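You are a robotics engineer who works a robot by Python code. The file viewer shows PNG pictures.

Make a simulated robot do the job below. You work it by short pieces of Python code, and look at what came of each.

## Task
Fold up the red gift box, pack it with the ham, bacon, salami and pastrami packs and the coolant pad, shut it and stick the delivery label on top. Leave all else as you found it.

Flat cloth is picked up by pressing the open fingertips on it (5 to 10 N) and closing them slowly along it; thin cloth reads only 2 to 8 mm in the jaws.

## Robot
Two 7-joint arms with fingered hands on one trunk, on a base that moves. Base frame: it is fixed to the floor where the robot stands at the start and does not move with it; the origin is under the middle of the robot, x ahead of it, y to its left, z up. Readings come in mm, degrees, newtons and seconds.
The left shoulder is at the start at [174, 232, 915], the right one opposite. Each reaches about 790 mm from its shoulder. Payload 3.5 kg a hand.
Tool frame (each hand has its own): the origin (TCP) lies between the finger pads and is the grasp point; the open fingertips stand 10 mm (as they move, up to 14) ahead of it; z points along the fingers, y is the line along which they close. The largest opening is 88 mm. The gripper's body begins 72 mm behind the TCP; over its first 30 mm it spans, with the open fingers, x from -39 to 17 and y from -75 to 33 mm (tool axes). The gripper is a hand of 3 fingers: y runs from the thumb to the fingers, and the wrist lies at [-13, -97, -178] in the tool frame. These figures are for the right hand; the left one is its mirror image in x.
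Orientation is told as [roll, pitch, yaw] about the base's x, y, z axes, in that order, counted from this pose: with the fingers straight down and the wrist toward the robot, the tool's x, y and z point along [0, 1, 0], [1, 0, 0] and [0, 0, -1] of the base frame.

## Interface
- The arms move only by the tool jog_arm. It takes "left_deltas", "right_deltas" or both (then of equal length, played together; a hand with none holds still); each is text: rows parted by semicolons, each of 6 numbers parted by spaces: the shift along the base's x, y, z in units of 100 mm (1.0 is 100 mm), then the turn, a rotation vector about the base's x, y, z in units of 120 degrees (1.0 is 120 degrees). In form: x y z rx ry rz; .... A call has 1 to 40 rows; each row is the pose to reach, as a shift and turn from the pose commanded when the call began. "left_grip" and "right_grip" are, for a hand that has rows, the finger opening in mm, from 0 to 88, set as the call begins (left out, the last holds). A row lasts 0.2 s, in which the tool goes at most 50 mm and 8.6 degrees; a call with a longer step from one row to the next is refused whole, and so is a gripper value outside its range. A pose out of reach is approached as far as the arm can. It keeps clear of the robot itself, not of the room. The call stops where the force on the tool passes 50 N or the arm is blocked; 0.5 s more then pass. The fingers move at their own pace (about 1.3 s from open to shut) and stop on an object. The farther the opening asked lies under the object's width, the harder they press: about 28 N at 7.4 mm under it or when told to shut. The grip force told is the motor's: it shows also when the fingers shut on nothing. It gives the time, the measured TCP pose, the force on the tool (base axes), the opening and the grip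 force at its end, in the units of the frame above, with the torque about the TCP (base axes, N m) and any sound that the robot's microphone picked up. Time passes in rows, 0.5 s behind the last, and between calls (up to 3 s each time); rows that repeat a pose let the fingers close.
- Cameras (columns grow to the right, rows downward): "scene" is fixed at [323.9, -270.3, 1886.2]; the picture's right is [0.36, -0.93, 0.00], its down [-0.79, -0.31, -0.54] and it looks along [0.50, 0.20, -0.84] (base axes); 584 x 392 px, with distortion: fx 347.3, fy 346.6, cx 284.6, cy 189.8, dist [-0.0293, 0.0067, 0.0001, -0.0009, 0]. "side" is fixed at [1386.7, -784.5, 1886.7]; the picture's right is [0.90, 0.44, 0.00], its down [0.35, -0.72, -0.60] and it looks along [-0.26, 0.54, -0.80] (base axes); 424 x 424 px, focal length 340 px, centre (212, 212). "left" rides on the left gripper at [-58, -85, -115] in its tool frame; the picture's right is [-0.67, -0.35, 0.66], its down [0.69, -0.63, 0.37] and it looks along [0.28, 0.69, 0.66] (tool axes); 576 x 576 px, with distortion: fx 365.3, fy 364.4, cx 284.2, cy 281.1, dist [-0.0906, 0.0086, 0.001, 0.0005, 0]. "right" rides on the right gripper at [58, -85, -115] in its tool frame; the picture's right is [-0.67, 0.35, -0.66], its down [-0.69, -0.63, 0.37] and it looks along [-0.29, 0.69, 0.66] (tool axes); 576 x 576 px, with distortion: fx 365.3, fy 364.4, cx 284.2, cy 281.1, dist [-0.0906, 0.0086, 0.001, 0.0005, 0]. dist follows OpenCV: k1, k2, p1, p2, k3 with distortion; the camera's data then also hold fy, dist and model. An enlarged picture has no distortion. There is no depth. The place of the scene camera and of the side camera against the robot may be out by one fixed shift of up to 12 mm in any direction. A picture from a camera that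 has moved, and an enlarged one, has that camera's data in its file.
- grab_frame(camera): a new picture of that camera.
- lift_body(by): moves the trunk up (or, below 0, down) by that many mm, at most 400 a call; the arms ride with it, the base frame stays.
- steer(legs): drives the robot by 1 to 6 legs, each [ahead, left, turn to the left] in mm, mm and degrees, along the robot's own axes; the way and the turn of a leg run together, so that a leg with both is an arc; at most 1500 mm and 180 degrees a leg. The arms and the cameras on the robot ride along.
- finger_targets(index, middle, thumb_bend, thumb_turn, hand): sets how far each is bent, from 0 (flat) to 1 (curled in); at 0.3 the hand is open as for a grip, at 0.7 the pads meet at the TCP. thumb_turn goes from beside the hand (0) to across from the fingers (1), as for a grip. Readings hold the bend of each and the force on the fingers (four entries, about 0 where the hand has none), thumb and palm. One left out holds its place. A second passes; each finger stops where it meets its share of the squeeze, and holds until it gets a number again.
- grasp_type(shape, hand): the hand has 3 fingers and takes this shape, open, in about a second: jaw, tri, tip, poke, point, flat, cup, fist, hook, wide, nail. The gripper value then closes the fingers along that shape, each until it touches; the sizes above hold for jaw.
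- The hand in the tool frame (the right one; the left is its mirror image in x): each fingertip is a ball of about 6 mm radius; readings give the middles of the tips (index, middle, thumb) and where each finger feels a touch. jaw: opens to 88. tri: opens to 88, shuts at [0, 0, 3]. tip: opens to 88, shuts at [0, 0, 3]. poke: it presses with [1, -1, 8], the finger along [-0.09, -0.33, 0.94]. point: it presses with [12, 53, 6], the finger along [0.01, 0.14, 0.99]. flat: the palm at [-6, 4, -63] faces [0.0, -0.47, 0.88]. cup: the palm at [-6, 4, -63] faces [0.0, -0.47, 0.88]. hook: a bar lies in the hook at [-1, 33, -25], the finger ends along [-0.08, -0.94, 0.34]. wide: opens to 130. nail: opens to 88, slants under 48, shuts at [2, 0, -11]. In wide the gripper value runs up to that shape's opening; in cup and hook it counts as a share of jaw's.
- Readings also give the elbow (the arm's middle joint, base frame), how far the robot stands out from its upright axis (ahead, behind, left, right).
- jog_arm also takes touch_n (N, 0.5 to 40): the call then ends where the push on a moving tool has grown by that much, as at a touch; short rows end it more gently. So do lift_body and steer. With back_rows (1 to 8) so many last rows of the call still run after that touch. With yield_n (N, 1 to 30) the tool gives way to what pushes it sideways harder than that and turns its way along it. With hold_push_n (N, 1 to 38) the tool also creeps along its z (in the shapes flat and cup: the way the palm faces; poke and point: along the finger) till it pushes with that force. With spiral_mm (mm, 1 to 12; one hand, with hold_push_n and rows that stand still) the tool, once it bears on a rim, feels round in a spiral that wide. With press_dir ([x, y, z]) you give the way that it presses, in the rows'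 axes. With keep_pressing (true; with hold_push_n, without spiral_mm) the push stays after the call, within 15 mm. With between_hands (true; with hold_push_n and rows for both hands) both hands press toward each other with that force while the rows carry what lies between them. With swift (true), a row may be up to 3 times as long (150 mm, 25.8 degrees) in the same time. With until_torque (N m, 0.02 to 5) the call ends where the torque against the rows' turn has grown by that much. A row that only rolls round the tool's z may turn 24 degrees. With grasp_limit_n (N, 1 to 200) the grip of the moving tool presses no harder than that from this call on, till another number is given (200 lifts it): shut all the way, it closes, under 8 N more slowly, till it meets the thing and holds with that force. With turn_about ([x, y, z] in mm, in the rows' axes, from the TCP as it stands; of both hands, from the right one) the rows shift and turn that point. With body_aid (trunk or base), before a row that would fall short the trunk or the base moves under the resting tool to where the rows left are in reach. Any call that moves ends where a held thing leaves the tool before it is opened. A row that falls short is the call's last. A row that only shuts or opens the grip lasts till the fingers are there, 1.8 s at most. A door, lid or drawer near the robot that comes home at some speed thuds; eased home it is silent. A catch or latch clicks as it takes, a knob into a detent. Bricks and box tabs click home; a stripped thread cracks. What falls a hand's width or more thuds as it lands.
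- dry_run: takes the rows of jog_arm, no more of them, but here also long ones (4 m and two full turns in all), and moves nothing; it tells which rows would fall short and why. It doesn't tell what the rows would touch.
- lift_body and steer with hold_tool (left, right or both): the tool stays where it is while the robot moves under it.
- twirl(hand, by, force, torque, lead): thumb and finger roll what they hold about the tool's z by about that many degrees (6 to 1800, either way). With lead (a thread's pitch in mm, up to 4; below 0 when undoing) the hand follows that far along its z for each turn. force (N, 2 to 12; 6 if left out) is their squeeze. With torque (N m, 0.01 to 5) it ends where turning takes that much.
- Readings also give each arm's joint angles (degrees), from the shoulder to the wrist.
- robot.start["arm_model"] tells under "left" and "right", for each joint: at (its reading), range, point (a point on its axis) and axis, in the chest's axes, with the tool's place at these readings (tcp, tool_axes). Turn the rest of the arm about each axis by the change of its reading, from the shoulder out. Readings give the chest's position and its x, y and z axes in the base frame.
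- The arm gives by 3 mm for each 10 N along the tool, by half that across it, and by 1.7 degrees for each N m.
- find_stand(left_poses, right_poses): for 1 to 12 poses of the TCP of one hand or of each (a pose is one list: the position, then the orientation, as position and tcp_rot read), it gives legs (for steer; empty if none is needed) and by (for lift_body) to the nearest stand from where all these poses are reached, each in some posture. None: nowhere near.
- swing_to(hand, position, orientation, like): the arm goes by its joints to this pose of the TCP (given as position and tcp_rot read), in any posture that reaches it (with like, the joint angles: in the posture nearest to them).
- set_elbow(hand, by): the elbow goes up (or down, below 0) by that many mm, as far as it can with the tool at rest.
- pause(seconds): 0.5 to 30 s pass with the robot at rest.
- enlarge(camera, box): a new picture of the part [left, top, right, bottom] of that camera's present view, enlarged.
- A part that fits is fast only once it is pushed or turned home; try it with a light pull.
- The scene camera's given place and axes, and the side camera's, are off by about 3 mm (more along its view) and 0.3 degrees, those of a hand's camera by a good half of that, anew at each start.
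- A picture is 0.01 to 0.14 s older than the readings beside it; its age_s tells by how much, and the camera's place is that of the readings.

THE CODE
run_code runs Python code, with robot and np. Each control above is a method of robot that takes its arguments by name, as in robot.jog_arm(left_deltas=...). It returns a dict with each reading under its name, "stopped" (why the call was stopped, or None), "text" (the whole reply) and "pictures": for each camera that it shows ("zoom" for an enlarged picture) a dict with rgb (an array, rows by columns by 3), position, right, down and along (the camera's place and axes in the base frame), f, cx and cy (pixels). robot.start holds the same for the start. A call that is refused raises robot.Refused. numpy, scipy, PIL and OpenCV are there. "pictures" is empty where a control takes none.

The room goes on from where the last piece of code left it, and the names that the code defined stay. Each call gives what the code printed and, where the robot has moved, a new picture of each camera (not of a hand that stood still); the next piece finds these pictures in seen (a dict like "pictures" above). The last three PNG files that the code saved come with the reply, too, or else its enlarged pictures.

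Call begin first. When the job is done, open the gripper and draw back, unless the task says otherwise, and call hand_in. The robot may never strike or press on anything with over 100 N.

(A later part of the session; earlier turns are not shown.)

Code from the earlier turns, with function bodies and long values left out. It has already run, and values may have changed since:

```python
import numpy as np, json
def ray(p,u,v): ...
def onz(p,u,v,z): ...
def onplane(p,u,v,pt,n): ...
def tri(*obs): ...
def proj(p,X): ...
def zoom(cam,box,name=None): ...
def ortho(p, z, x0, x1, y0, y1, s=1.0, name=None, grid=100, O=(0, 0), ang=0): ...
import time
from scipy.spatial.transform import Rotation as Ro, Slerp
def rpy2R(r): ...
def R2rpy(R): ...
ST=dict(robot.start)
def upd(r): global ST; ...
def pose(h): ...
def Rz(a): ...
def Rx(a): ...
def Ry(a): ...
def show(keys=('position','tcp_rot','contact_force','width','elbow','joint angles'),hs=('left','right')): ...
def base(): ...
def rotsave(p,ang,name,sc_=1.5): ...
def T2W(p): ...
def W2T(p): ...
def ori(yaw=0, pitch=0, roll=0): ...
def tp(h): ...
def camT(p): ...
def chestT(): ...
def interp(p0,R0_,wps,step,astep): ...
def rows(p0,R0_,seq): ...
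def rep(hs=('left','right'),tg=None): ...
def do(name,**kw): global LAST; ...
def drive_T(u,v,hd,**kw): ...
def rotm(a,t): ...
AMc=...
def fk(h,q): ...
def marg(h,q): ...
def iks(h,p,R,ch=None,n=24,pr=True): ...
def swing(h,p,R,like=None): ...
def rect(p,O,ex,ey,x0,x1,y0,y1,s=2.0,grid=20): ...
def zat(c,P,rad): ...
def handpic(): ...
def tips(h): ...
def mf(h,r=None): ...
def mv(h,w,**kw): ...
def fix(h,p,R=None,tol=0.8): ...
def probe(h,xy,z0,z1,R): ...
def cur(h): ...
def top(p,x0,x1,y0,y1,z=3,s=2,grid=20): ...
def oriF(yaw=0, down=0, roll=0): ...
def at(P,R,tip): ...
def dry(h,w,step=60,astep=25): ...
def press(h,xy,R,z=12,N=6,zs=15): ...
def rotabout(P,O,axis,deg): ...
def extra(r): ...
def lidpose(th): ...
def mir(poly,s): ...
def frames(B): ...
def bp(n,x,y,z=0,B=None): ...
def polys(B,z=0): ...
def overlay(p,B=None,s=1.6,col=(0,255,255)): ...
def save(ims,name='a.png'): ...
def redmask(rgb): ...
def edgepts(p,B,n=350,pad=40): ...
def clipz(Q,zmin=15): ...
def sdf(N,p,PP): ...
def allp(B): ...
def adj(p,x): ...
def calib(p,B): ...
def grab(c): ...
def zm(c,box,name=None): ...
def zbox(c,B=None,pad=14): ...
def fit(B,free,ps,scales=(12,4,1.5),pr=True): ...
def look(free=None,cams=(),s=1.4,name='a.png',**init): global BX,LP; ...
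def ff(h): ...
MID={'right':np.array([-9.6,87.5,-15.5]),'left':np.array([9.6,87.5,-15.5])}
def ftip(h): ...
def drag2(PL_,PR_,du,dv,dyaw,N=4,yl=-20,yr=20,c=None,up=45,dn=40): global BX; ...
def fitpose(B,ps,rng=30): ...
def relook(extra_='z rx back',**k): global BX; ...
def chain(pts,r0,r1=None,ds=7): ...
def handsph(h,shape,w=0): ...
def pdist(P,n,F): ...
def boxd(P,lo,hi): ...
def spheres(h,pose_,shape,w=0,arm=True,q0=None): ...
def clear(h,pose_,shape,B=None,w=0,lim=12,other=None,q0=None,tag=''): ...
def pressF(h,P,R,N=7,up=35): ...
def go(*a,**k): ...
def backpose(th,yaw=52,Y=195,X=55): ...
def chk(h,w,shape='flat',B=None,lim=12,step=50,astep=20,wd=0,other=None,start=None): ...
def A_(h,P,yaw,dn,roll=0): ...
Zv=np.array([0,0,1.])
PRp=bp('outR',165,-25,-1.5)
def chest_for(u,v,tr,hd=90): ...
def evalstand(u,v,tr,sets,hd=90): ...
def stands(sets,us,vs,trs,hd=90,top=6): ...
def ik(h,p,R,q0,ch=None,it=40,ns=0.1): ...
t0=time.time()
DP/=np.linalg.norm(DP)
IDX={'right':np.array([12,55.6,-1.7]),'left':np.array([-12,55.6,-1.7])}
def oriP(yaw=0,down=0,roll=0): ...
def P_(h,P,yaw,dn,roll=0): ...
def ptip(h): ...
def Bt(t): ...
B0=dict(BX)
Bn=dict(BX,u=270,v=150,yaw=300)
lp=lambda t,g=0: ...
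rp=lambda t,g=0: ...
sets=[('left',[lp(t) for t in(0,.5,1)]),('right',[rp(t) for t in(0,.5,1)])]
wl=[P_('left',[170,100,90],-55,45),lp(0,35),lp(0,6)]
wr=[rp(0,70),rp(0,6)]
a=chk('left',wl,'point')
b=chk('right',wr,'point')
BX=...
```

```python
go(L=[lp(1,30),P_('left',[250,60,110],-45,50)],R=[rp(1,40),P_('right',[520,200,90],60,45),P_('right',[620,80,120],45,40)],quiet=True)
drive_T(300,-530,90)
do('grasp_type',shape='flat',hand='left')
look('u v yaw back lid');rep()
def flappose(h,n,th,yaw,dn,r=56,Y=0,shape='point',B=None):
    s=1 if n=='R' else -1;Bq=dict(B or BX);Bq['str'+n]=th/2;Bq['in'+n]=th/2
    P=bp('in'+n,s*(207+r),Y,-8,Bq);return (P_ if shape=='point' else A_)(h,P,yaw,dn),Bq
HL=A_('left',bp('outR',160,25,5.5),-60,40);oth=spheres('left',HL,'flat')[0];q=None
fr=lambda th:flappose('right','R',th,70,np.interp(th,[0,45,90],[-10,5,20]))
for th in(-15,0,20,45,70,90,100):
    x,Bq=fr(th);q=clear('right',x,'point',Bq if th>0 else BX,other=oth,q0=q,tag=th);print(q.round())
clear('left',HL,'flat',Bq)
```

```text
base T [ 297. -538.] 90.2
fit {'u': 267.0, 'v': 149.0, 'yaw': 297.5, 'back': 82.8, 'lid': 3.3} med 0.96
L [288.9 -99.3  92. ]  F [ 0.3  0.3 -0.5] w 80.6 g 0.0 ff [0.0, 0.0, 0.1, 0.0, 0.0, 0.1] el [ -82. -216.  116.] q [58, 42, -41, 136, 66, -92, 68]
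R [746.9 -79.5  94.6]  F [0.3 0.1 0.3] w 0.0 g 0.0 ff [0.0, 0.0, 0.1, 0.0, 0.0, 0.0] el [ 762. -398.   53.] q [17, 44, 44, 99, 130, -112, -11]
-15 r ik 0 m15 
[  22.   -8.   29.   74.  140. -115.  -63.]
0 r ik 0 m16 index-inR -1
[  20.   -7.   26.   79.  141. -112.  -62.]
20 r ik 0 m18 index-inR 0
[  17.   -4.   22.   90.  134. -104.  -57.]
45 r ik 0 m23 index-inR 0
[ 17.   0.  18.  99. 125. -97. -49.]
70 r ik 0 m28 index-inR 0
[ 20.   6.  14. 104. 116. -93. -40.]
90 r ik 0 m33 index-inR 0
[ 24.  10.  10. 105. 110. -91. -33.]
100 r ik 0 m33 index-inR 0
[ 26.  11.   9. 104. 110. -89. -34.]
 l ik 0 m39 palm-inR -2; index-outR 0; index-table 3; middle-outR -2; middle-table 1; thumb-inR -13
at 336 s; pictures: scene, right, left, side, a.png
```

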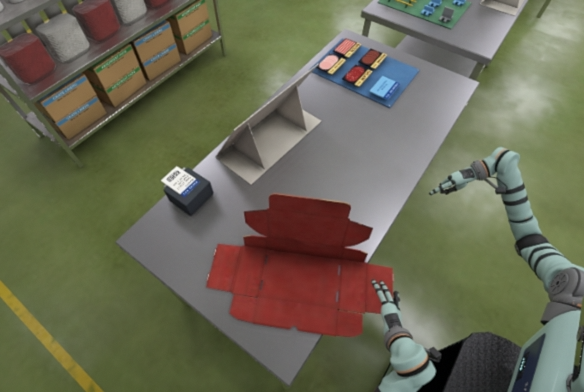

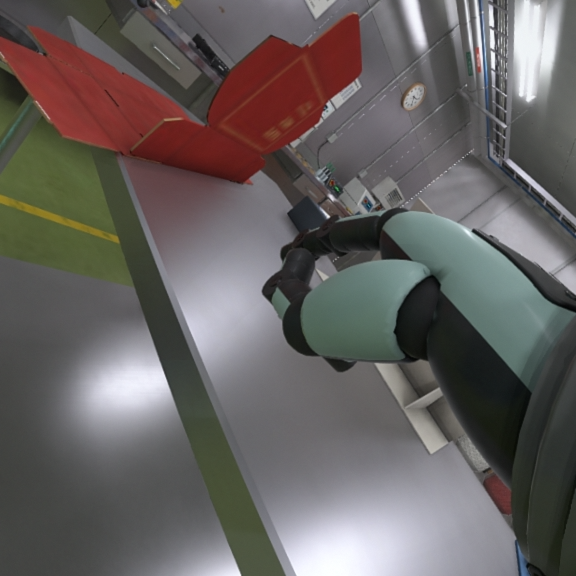

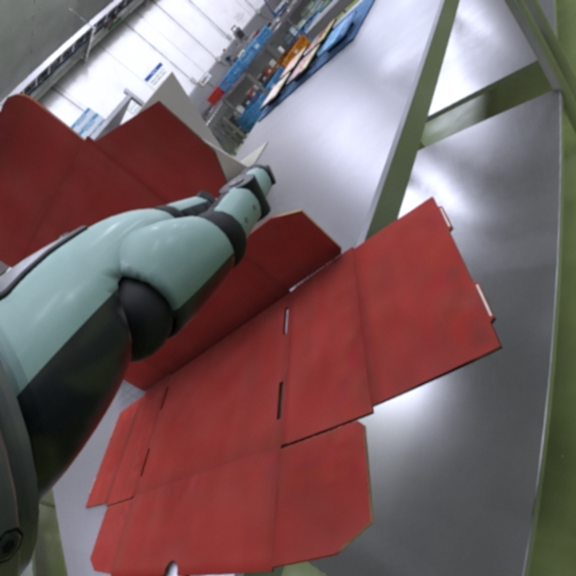

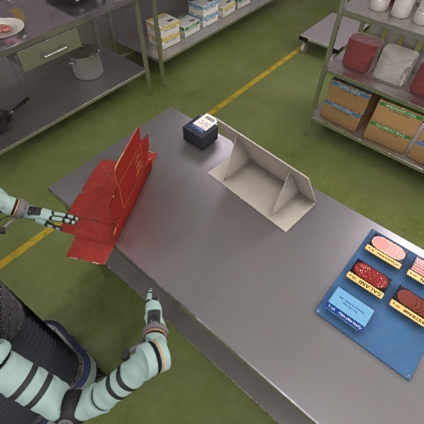

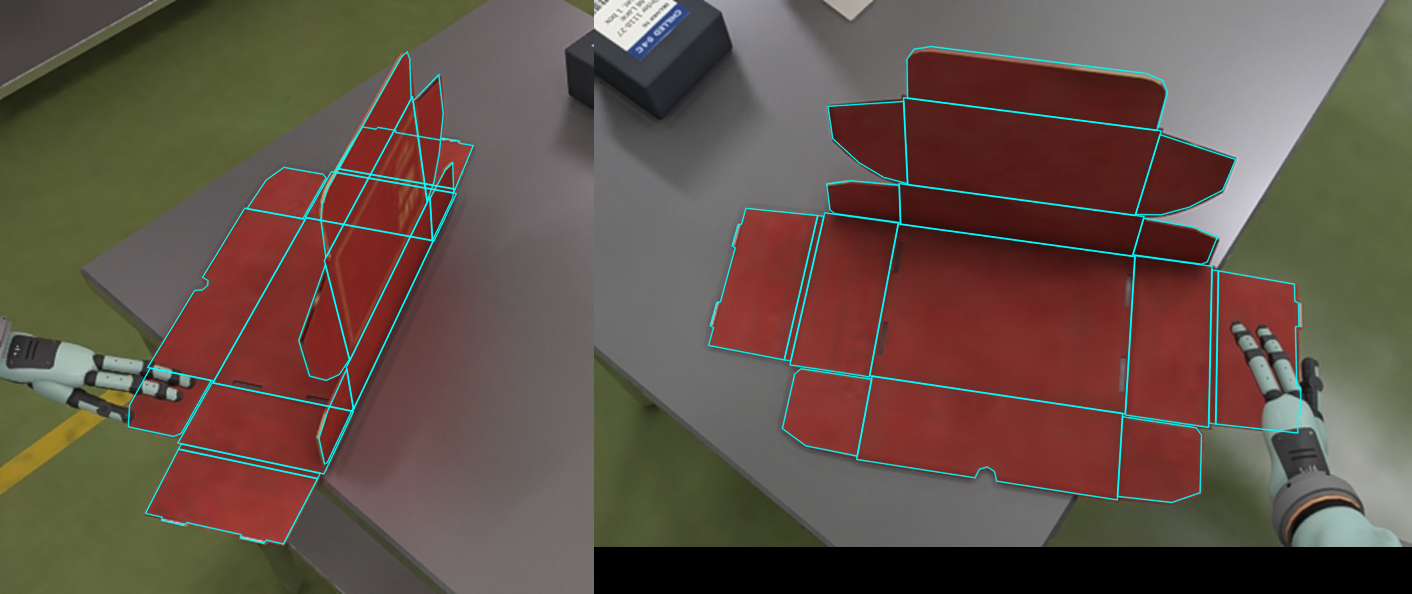

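```python
HLP=bp('outR',150,30,5.5);RLh=oriF(-78,40);HL=at(HLP,RLh,MID['left'])
clear('left',HL,'flat',fr(85)[1],lim=15)
wr=[P_('right',[600,-90,30],65,10),P_('right',[540,-110,-30],70,-10),(fr(-20)[0])]
a=chk('right',wr,'point',lim=15);b=chk('left',at(HLP+Zv*30,RLh,MID['left']),lim=15)
if min(a,b)>3 and dry('right',wr):
    go(R=wr,step=25);pressF('left',HLP,RLh,N=8)
    for a,b in((-10,30),(30,60),(60,85)):
        go(R=[fr(t)[0] for t in np.arange(a+5,b+1,5)],step=14,astep=5,hold=1,quiet=True);print(b,ff('right'),mf('right'),ff('left'))
    do('pause',seconds=3);print(ff('right'));look('u v yaw strR inR',cams=['left','right'],strR=38,inR=38)
```

```text
l ik 0 m55 index-outR 0; index-table 3; middle-outR -2; middle-table 1
chk right n 11 ik 0 marg 0 q6 -138..-110 
chk left n 3 ik 0 marg 21 q6 -78..-74 
dry right 8 every row is in reach
R [400.4 -69.  -79.7] err 2.6/0.2 F [ 1.1 -0.1 -0.2] w 0.0 g 0.0 ff [0.0, 0.1, 0.0, 0.0, 0.0, 0.1] el [ 514. -390.  -40.] q [21, -5, 25, 74, 142, -112, -66]
L [280.6   2.9 -16.7] err 8.8/1.4 F [-1.8  0.4  7.1] w 80.7 g 0.2 ff [1.0, 6.9, 0.0, 0.0, 0.1, 0.1] el [ -42. -196.  121.] q [64, 36, -46, 90, 97, -75, -4]
30 [1.8, 0.0, 0.1, 0.0, 0.1, 0.0] [ 0.71 -0.75 -1.6 ] [0.1, 8.9, 0.1, 0.1, 0.1, 0.0]
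60 [2.5, 0.0, 0.0, 0.1, 0.1, 0.0] [ 0.81 -1.55 -2.2 ] [0.0, 9.0, 0.1, 0.1, 0.1, 0.0]
85 [2.0, 0.0, 0.0, 0.0, 0.0, 0.0] [ 0.08 -1.53 -0.4 ] [0.0, 7.5, 0.0, 0.0, 0.0, 0.0]
[1.4, 0.0, 0.0, 0.0, 0.0, 0.0]
fit {'u': 267.3, 'v': 151.1, 'yaw': 296.6, 'strR': 95.6, 'inR': -16.5} med 1.83
at 355 s; pictures: scene, right, left, side
```

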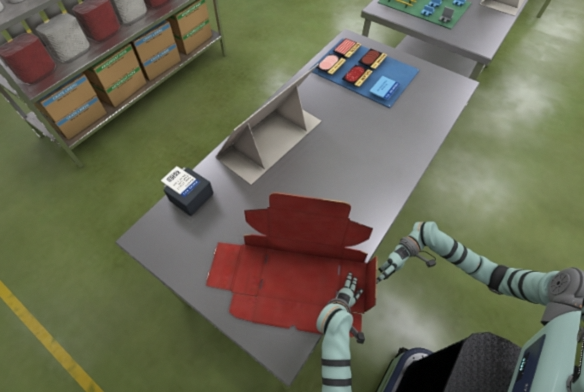

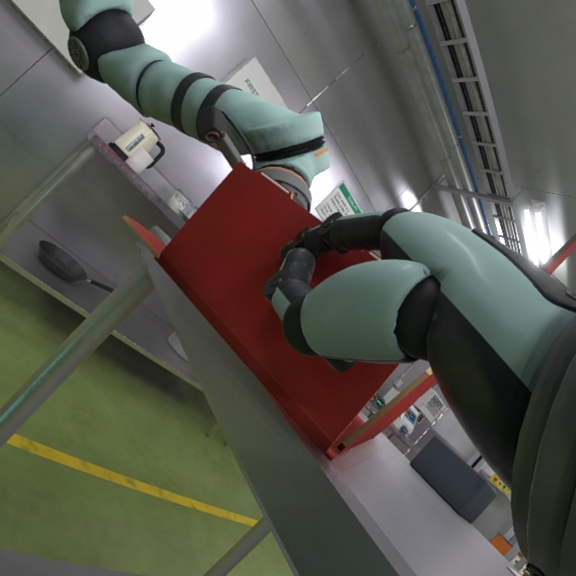

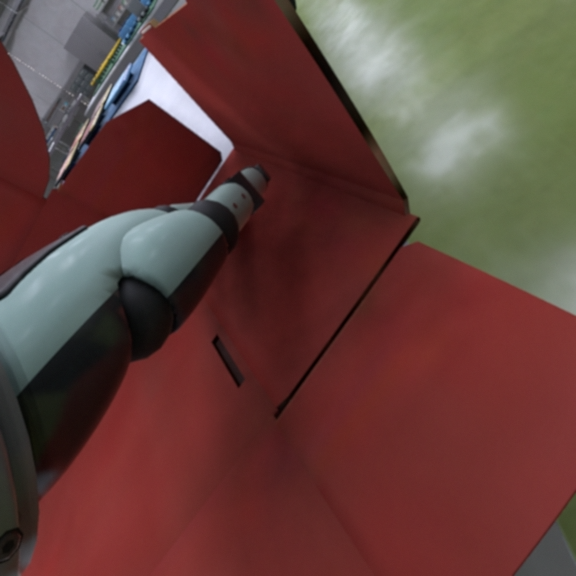

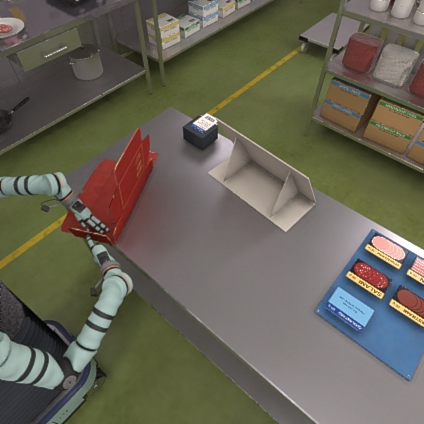

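```python
def look(free=None,cams=(),s=1.15,name='a.png',**init):
    global BX,LP
    BX=dict(BX,**init);LP=[zbox('side'),zbox('scene')]+[grab(c) for c in cams]
    if free: BX=fit(BX,free.split(),LP)
    save([overlay(p,s=s) for p in LP[:2]],name)
    if cams: save([overlay(p,s=1.0) for p in LP[2:]],'b.png')
for th in(70,60,50,40,30,20,5):
    go(R=fr(th)[0],step=10,hold=1,quiet=True);print(th,ff('right'))
go(R=[P_('right',[540,-130,0],70,0),P_('right',[620,-80,100],55,25)],quiet=True)
go(L=A_('left',ftip('left')+[-20,0,60],-65,40),quiet=True)
look('u v yaw outR strR inR back',strR=20,inR=20)
```

```text
70 [1.2, 0.1, 0.0, 0.0, 0.0, 0.0]
60 [0.4, 0.0, 0.0, 0.1, 0.1, 0.0]
50 [0.0, 0.0, 0.0, 0.0, 0.0, 0.0]
40 [0.0, 0.0, 0.0, 0.0, 0.0, 0.0]
30 [0.0, 0.0, 0.0, 0.0, 0.1, 0.0]
20 [0.1, 0.1, 0.0, 0.0, 0.0, 0.0]
5 [0.1, 0.0, 0.1, 0.1, 0.0, 0.0]
fit {'u': 264.1, 'v': 149.9, 'yaw': 295.7, 'outR': -1.4, 'strR': 29.2, 'inR': 22.7, 'back': 82.6} med 0.93
at 367 s; pictures: scene, right, left, side, a.png
```

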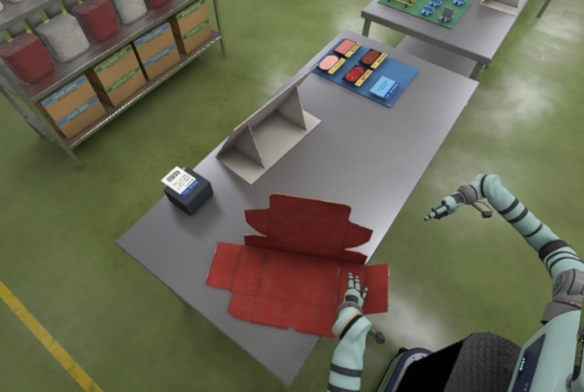

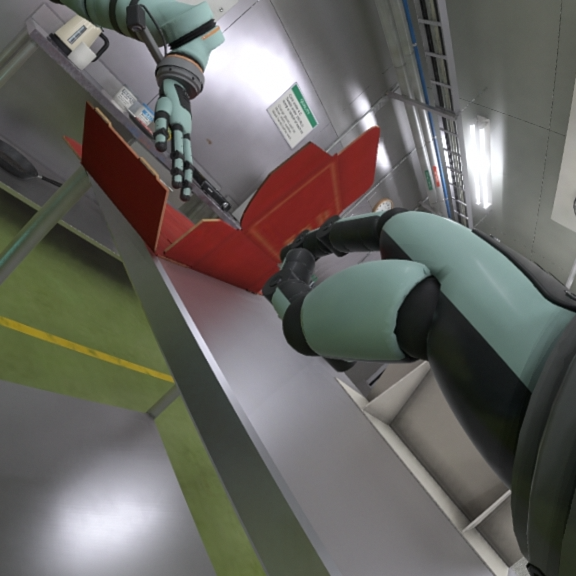

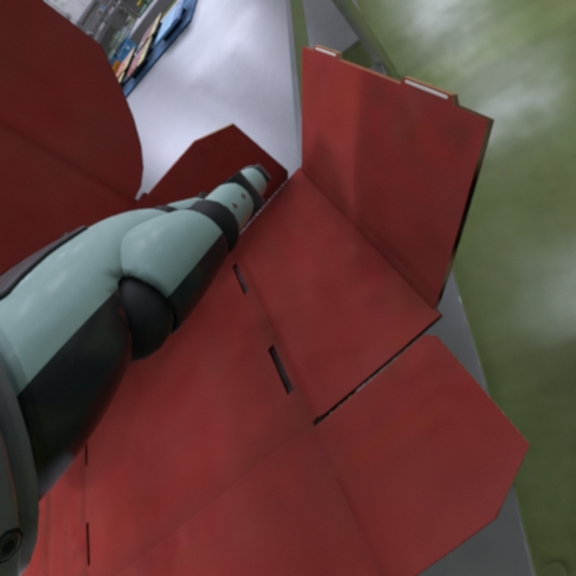

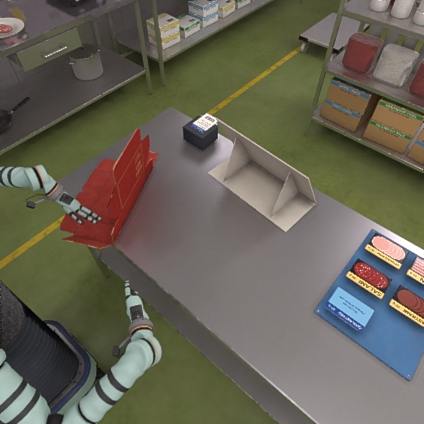

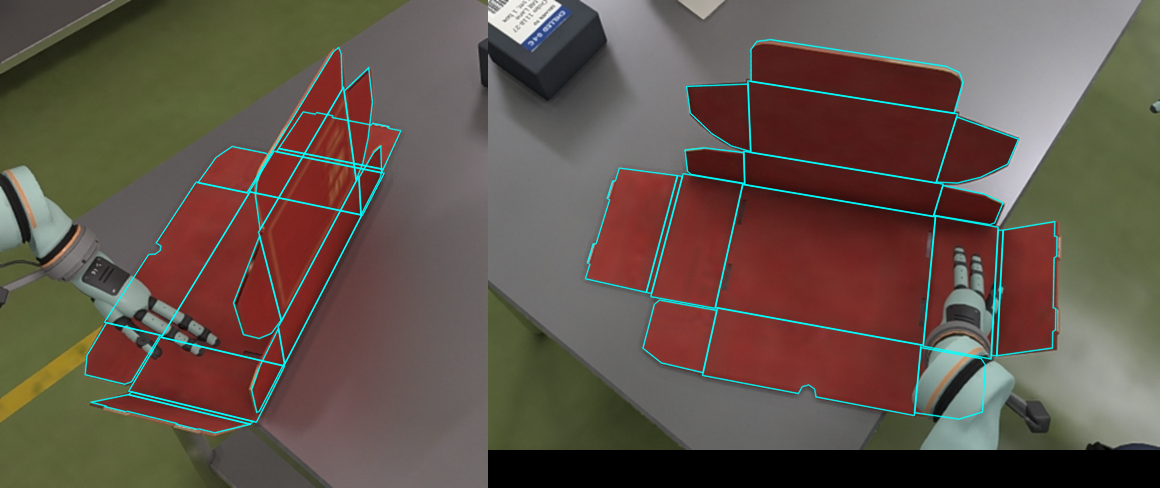

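```python
do('grasp_type',shape='flat',hand='right')
go(L=A_('left',[200,120,100],-45,40),R=A_('right',[600,50,150],30,40),quiet=True)
drive_T(230,-440,90)
def drag3(nl,pl,nr,pr,Bn_,yl,yr,N=3.5,dn=(40,40),up=40,run=True,pre=None):
    global BX
    B0=dict(BX)
    Bt=lambda t:dict(B0,**{k:B0[k]+t*(Bn_[k]-B0[k]) for k in('u','v','yaw')})
    lp=lambda t,z:A_('left',bp(nl,*pl,0,Bt(t))*[1,1,0]+Zv*z,yl[0]+t*(yl[1]-yl[0]),dn[0]);rp=lambda t,z:A_('right',bp(nr,*pr,0,Bt(t))*[1,1,0]+Zv*z,yr[0]+t*(yr[1]-yr[0]),dn[1])
    if not run:
        chk('left',[lp(0,110),lp(0,20)]);chk('right',[rp(0,110),rp(0,20)])
        for t in(0,.5,1):
            clear('left',lp(t,22),'flat',Bt(t),lim=10,other=spheres('right',rp(t,8),'flat')[0]);clear('right',rp(t,22),'flat',Bt(t),lim=10)
        return
    go(L=[lp(0,110),lp(0,up)],R=[rp(0,110),rp(0,up)],step=30,quiet=True);go(L=lp(0,11),R=rp(0,11),step=10,quiet=True)
    go(L=(None,None),R=(None,None),hold=9,hold_push_n=N,press_dir=[0,0,-1],quiet=True)
    zl,zr=ftip('left')[2],ftip('right')[2];n=int(max(np.linalg.norm(lp(1,0)[0]-lp(0,0)[0]),np.linalg.norm(rp(1,0)[0]-rp(0,0)[0]))/11)+3
    go(L=[lp(i/n,zl) for i in range(1,n+1)],R=[rp(i/n,zr) for i in range(1,n+1)],step=50,astep=8,hold=1,hold_push_n=N,press_dir=[0,0,-1])
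    go(L=[lp(1,25),lp(1,90)],R=[rp(1,25),rp(1,90)],step=20,quiet=True);BX=Bt(1)
BX['outR']=0
args=('outL',(-170,-20),'outR',(160,30),dict(u=195,v=112,yaw=360),(-30,-20),(-5,35))
drag3(*args,run=False)
```

```text
base T [ 238. -435.] 90.0
chk left n 4 ik 0 marg 52 q6 -80..-69 middle-outL 11@3
chk right n 8 ik 26 marg 0 q6 -164..-72 middle-wR -9@3; thumb-wR 1@2; index-wR 2@3; palm-wR 6@2; thumb-inR 9@7; middle-outR 11@7; palm-inR 12@7
 l ik 0 m62 
 r ik 5 m0 
 l ik 0 m35 
 r ik 0 m3 
 l ik 0 m9 
 r ik 0 m24
at 372 s; pictures: scene, right, left, side
```

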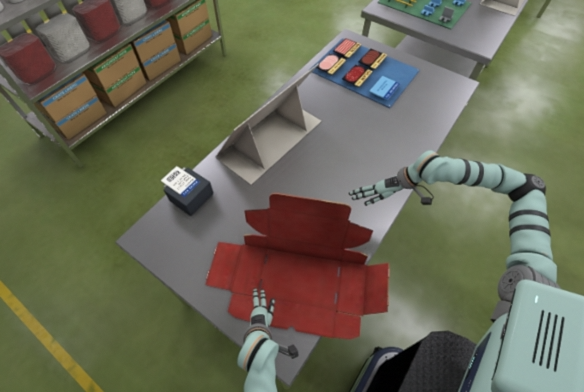

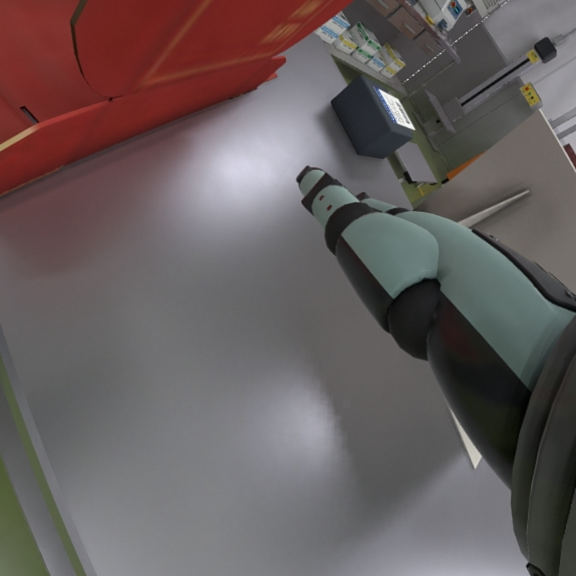

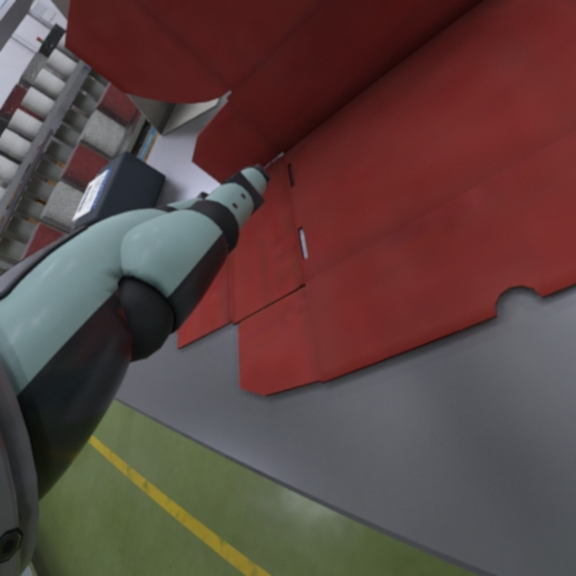

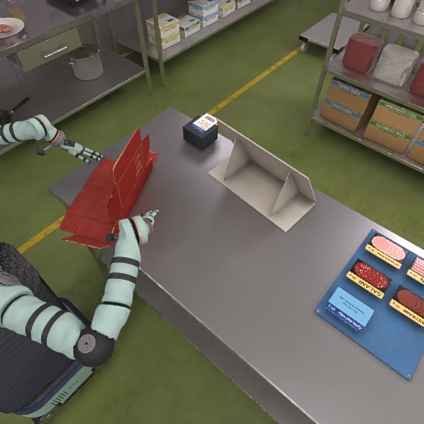

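```python
Bn=dict(BX,u=195,v=112,yaw=360)
via=A_('right',[430,-45,105],25,38)
sets=[('left',[A_('left',bp('outL',-170,-20,6),-30,40),A_('left',bp('outL',-170,-20,6,Bn),-20,40),A_('left',bp('outL',-170,-20,90,Bn),-20,40)]),
('right',[via,A_('right',bp('outR',160,20,100),10,40),A_('right',bp('outR',160,20,6),10,40),A_('right',bp('outR',160,20,6,Bn),35,40)])]
stands(sets,[160,240,320],[-440,-500,-560],[163,240,320])
```

```text
((320, -440, 320), [(10, 41), (2, 49)])
((240, -440, 320), [(0, 36), (3, 43)])
((320, -500, 240), [(-7, 49), (0, 54)])
((160, -500, 163), [(18, 63), (-9, 7)])
((240, -500, 240), [(-11, 45), (0, 50)])
((320, -560, 163), [(-14, 57), (2, 60)])
at 372 s; pictures: none, as the robot has not moved
```

```python
Bn=dict(BX,u=225,v=172,yaw=360)
sets=[('left',[A_('left',bp('front',-80,-138,6),-30,40),A_('left',bp('front',-80,-138,6,Bn),-20,40),A_('left',bp('front',-80,-138,90,Bn),-20,40)]),
('right',[via,A_('right',bp('outR',160,20,100),10,40),A_('right',bp('outR',160,20,6),10,40),A_('right',bp('outR',160,20,6,Bn),35,40)])]
stands(sets,[240,320],[-500,-560,-610],[163,240,320])
```

```text
((240, -610, 163), [(32, 67), (13, 60)])
((320, -610, 163), [(30, 67), (13, 57)])
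((240, -500, 320), [(30, 46), (12, 36)])
((240, -560, 240), [(31, 57), (12, 49)])
((320, -500, 320), [(28, 45), (12, 34)])
((320, -560, 240), [(29, 56), (12, 46)])
at 372 s; pictures: none, as the robot has not moved
```

```python
def trunk(): return -ST['trunk travel left (down, up)'][0]
def stand(u,v,tr=None,hd=90):
    if tr is not None and tr>trunk()+8: do('lift_body',by=float(tr-trunk()))
    drive_T(u,v,hd)
    if tr is not None and tr<trunk()-8: do('lift_body',by=float(tr-trunk()))
stand(270,-580,240)
w=[A_('right',[540,-40,130],28,38),via,A_('right',bp('outR',160,20,110),10,40)]
if chk('right',w,lim=15)>5: go(R=w)
args=('front',(-80,-138),'outR',(160,20),Bn,(-30,-20),(10,35))
drag3(*args,run=False)
```

```text
base T [ 266. -585.] 89.8
chk right n 9 ik 0 marg 17 q6 -100..-53 
R [355.3 -72.2  93.8] err 2.1/0.3 F [-0.4 -1.   0.2] w 0.1 g 0.1 ff [0.0, 0.0, 0.1, 0.1, 0.0, 0.1] el [ 643. -288.  212.] q [56, 41, -49, 113, 65, -103, 91]
chk left n 5 ik 0 marg 54 q6 -70..-53 middle-front 11@4
chk right n 3 ik 0 marg 31 q6 -101..-87 thumb-inR 1@2; palm-inR 9@2; middle-outR 11@2
 l ik 0 m54 
 r ik 0 m39 thumb-inR 3
 l ik 0 m57 
 r ik 0 m58 
 l ik 0 m42 
 r ik 0 m28
at 379 s; pictures: scene, right, left, side
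```

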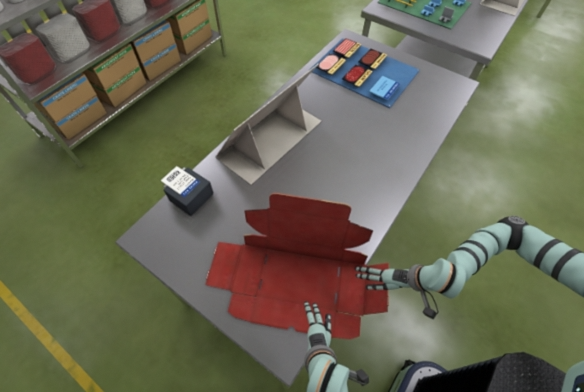

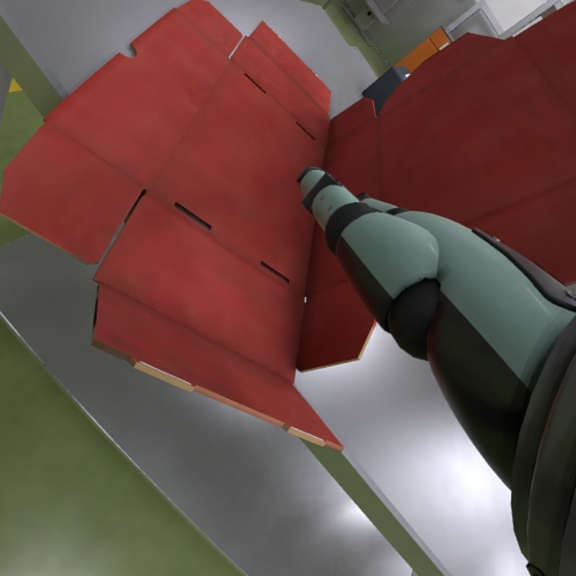

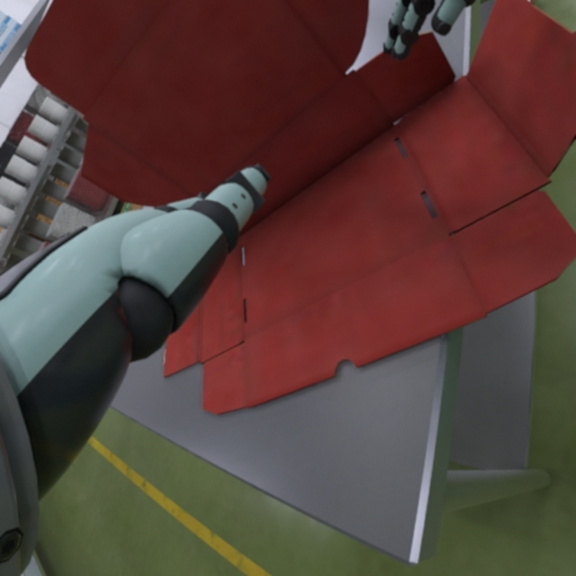

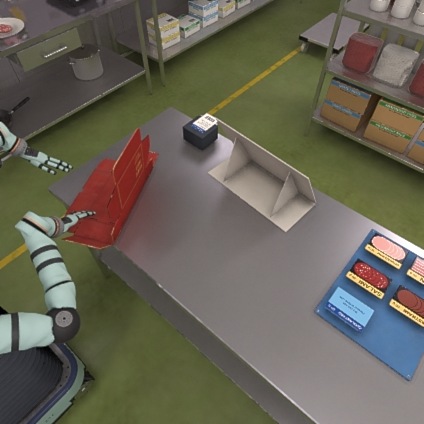

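```python
args=('front',(-80,-138),'outR',(145,35),Bn,(-30,-20),(3,35))
drag3(*args,dn=(40,47),run=False)
drag3(*args,dn=(40,47));relook('back')
```

```text
chk left n 5 ik 0 marg 54 q6 -70..-53 middle-front 11@4
chk right n 3 ik 0 marg 41 q6 -108..-95 middle-outR 11@2
 l ik 0 m54 
 r ik 0 m47 
 l ik 0 m57 
 r ik 0 m59 
 l ik 0 m42 
 r ik 17 m8 
L [116.6 -47.6 -10. ] err 8.9/0.7 F [-1.6  0.   3.7] w 0.0 g 0.1 ff [0.0, 4.0, 0.0, 0.1, 0.0, 0.0] el [-145. -334.  181.] q [44, 45, -49, 100, 52, -68, 58]
R [413.1 112.6  -1. ] err 16.4/2.9 F [ 1.4 -1.8  4.5] w 0.1 g 0.0 ff [0.0, 4.9, 0.0, 0.0, 0.1, 0.0] el [ 492. -226.  264.] q [77, 16, -42, 14, 87, -57, -14]
   ! None ['right hand out of reach, approached as far as the arm can: row 19 (row 19: the arm is stretched; short by 9.0 mm and 1.0 degrees)']
   !! ['right hand out of reach, approached as far as the arm can: row 1 (row 1: the arm is stretched; short by 13.0 mm and 1.0 degrees)']
fit {'u': 226.0, 'v': 175.1, 'yaw': 348.3, 'back': 82.0} med 1.36
at 390 s; pictures: scene, right, left, side, a.png
```

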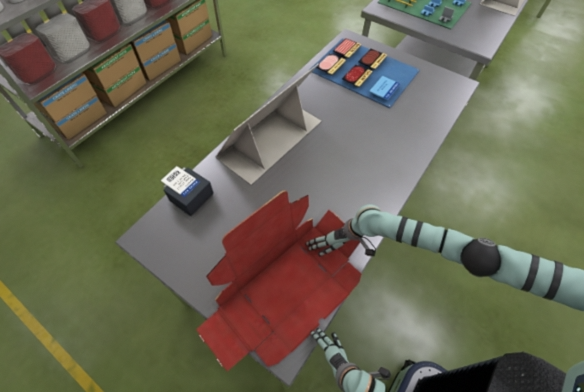

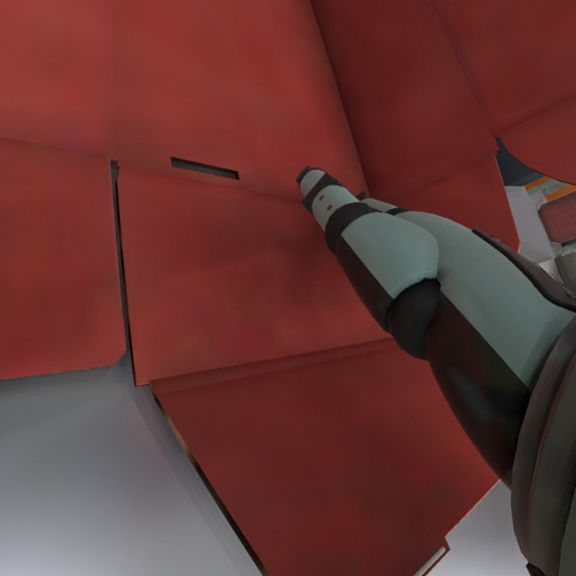

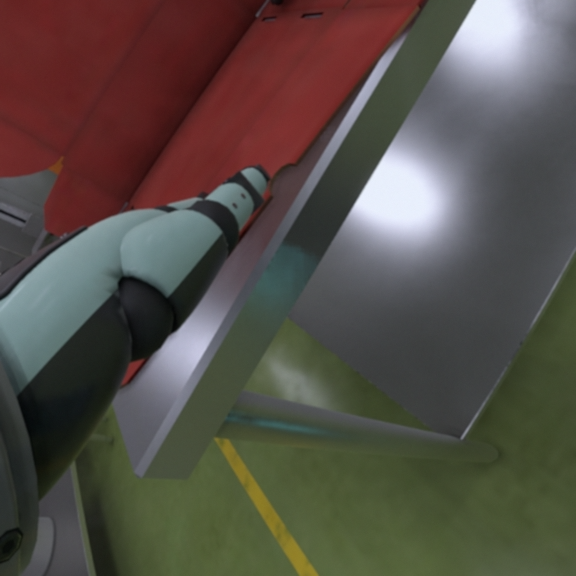

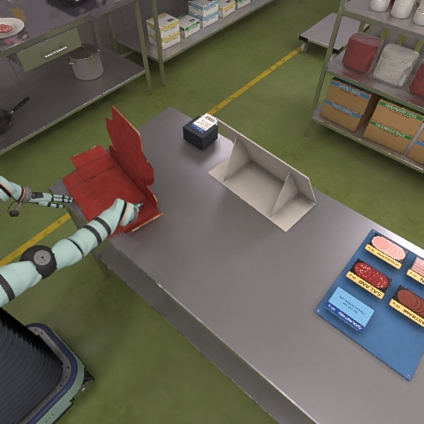

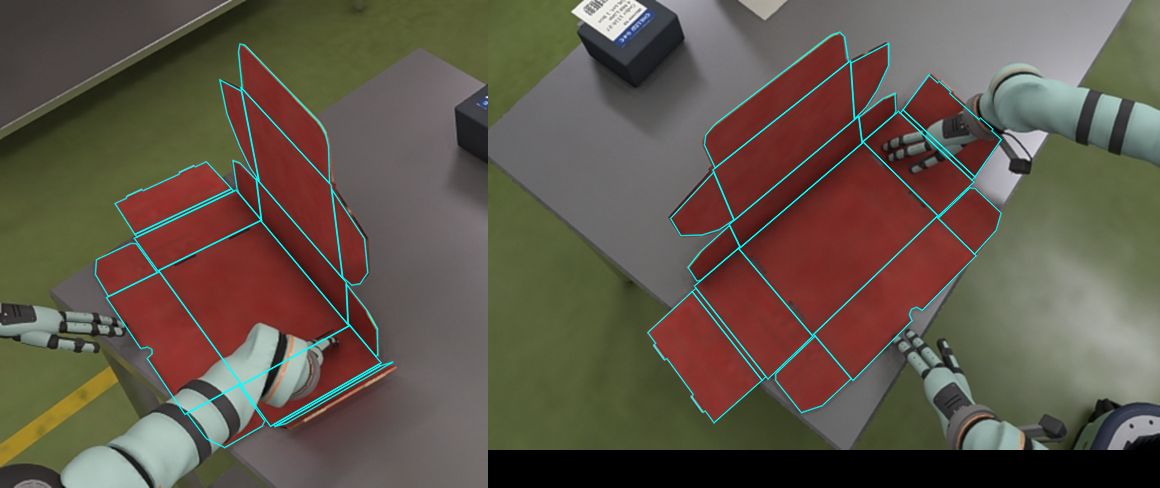

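```python
rep()
go(R=[(tp('right')[0]+[0,-25,35],None),(tp('right')[0]+[10,-60,95],None)],L=(tp('left')[0]+[-10,0,90],None),step=20)
go(R=A_('right',[380,60,130],20,42),L=A_('left',[90,60,120],-20,42),quiet=True)
stand(210,-520,240)
Bn=dict(BX,u=192,v=112,yaw=360)
args=('outL',(-160,0),'outR',(155,0),Bn,(-15,-15),(10,15))
drag3(*args,dn=(42,45),run=False)
```

```text
L [126.2 -53.2   3. ]  F [ 0.3 -0.  -0.7] w 0.0 g 0.1 ff [0.0, 0.0, 0.1, 0.0, 0.0, 0.0] el [-143. -325.  185.] q [46, 45, -49, 103, 55, -74, 62]
R [412.8 114.1  -0.9]  F [ 0.6 -0.9  4. ] w 0.1 g 0.1 ff [0.0, 3.8, 0.0, 0.1, 0.0, 0.0] el [ 489. -227.  267.] q [78, 15, -42, 13, 87, -57, -15]
   ! None ['right hand out of reach, approached as far as the arm can: row 1 (row 1: the arm is stretched; short by 13.0 mm and 1.0 degrees)']
L [114.  -50.5  93.4] err 3.5/0.3 F [ 0.7  0.2 -0.3] w 0.0 g 0.0 ff [0.1, 0.0, 0.0, 0.1, 0.0, 0.0] el [-160. -311.  232.] q [53, 52, -45, 110, 70, -84, 66]
R [426.5  50.7  92.8] err 5.3/0.7 F [ 1.1 -0.6 -1.1] w 0.1 g 0.1 ff [0.0, 0.1, 0.0, 0.0, 0.1, 0.0] el [ 632. -256.  260.] q [68, 41, -47, 72, 87, -78, 28]
base T [ 211. -518.] 90.1
chk left n 4 ik 0 marg 53 q6 -80..-65 middle-outL 11@3
chk right n 3 ik 0 marg 47 q6 -86..-74 middle-outR 11@2
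 l ik 0 m57 
 r ik 0 m53 
 l ik 0 m57 
 r ik 0 m50 
 l ik 0 m44 
 r ik 0 m46
at 395 s; pictures: scene, right, left, side
```

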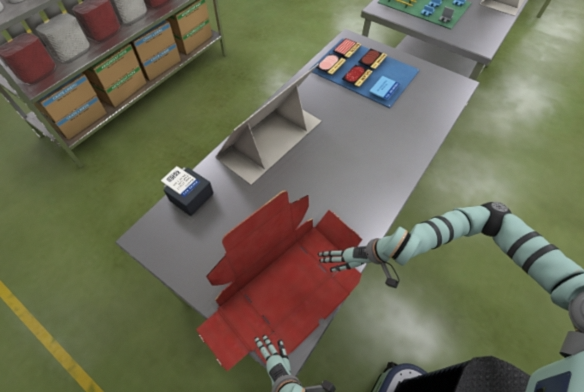

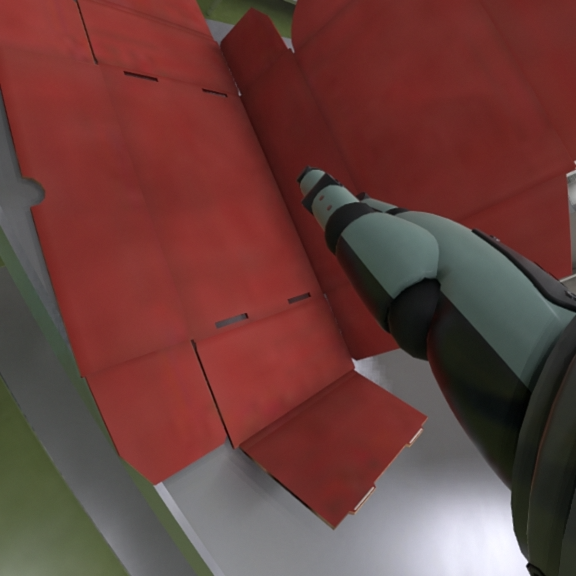

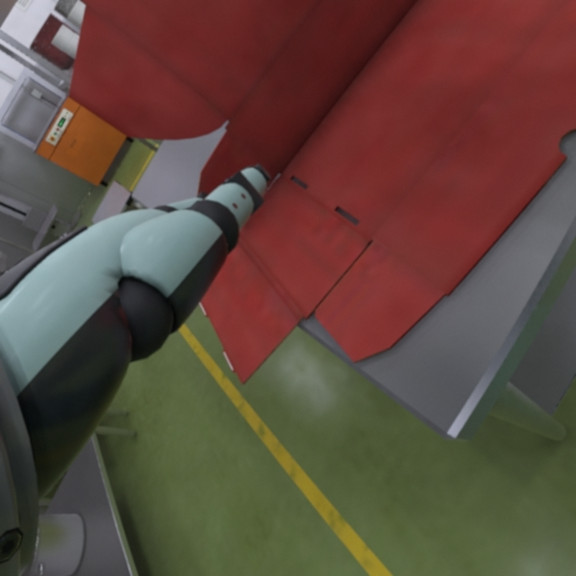

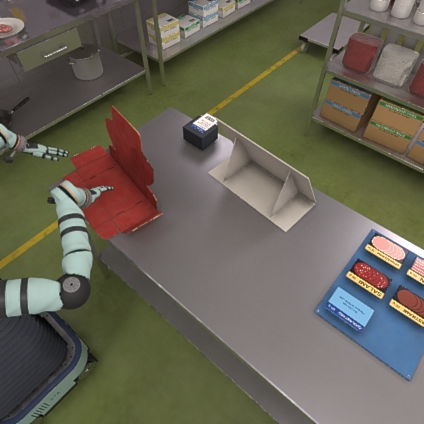

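```python
p=grab('left');print(onz(p,451,436,2),onz(p,303,328,2))
Bn=dict(BX,u=205,v=112,yaw=360)
args=('outL',(-160,0),'outR',(155,0),Bn,(-15,-15),(10,15))
drag3(*args,dn=(42,45));look('u v yaw back lid',cams=['left','right'])
```

```text
[6.73706244 4.87167484 2.        ] [  5.55128135 141.05803847   2.        ]
L [31.8 26.3 -9.2] err 1.7/0.5 F [0.1 1.4 4.5] w 0.0 g 0.0 ff [0.0, 4.8, 0.0, 0.1, 0.0, 0.1] el [-208. -274.  180.] q [44, 47, -46, 98, 55, -71, 60]
R [374.5  23.8  -5.4] err 1.0/0.2 F [1.1 1.6 2.7] w 0.1 g 0.1 ff [0.0, 3.8, 0.0, 0.0, 0.1, 0.0] el [ 617. -252.  205.] q [51, 47, -53, 97, 60, -74, 64]
fit {'u': 206.2, 'v': 126.1, 'yaw': 355.5, 'back': 81.4, 'lid': 3.7} med 2.21
at 406 s; pictures: scene, right, left, side, a.png, b.png
```

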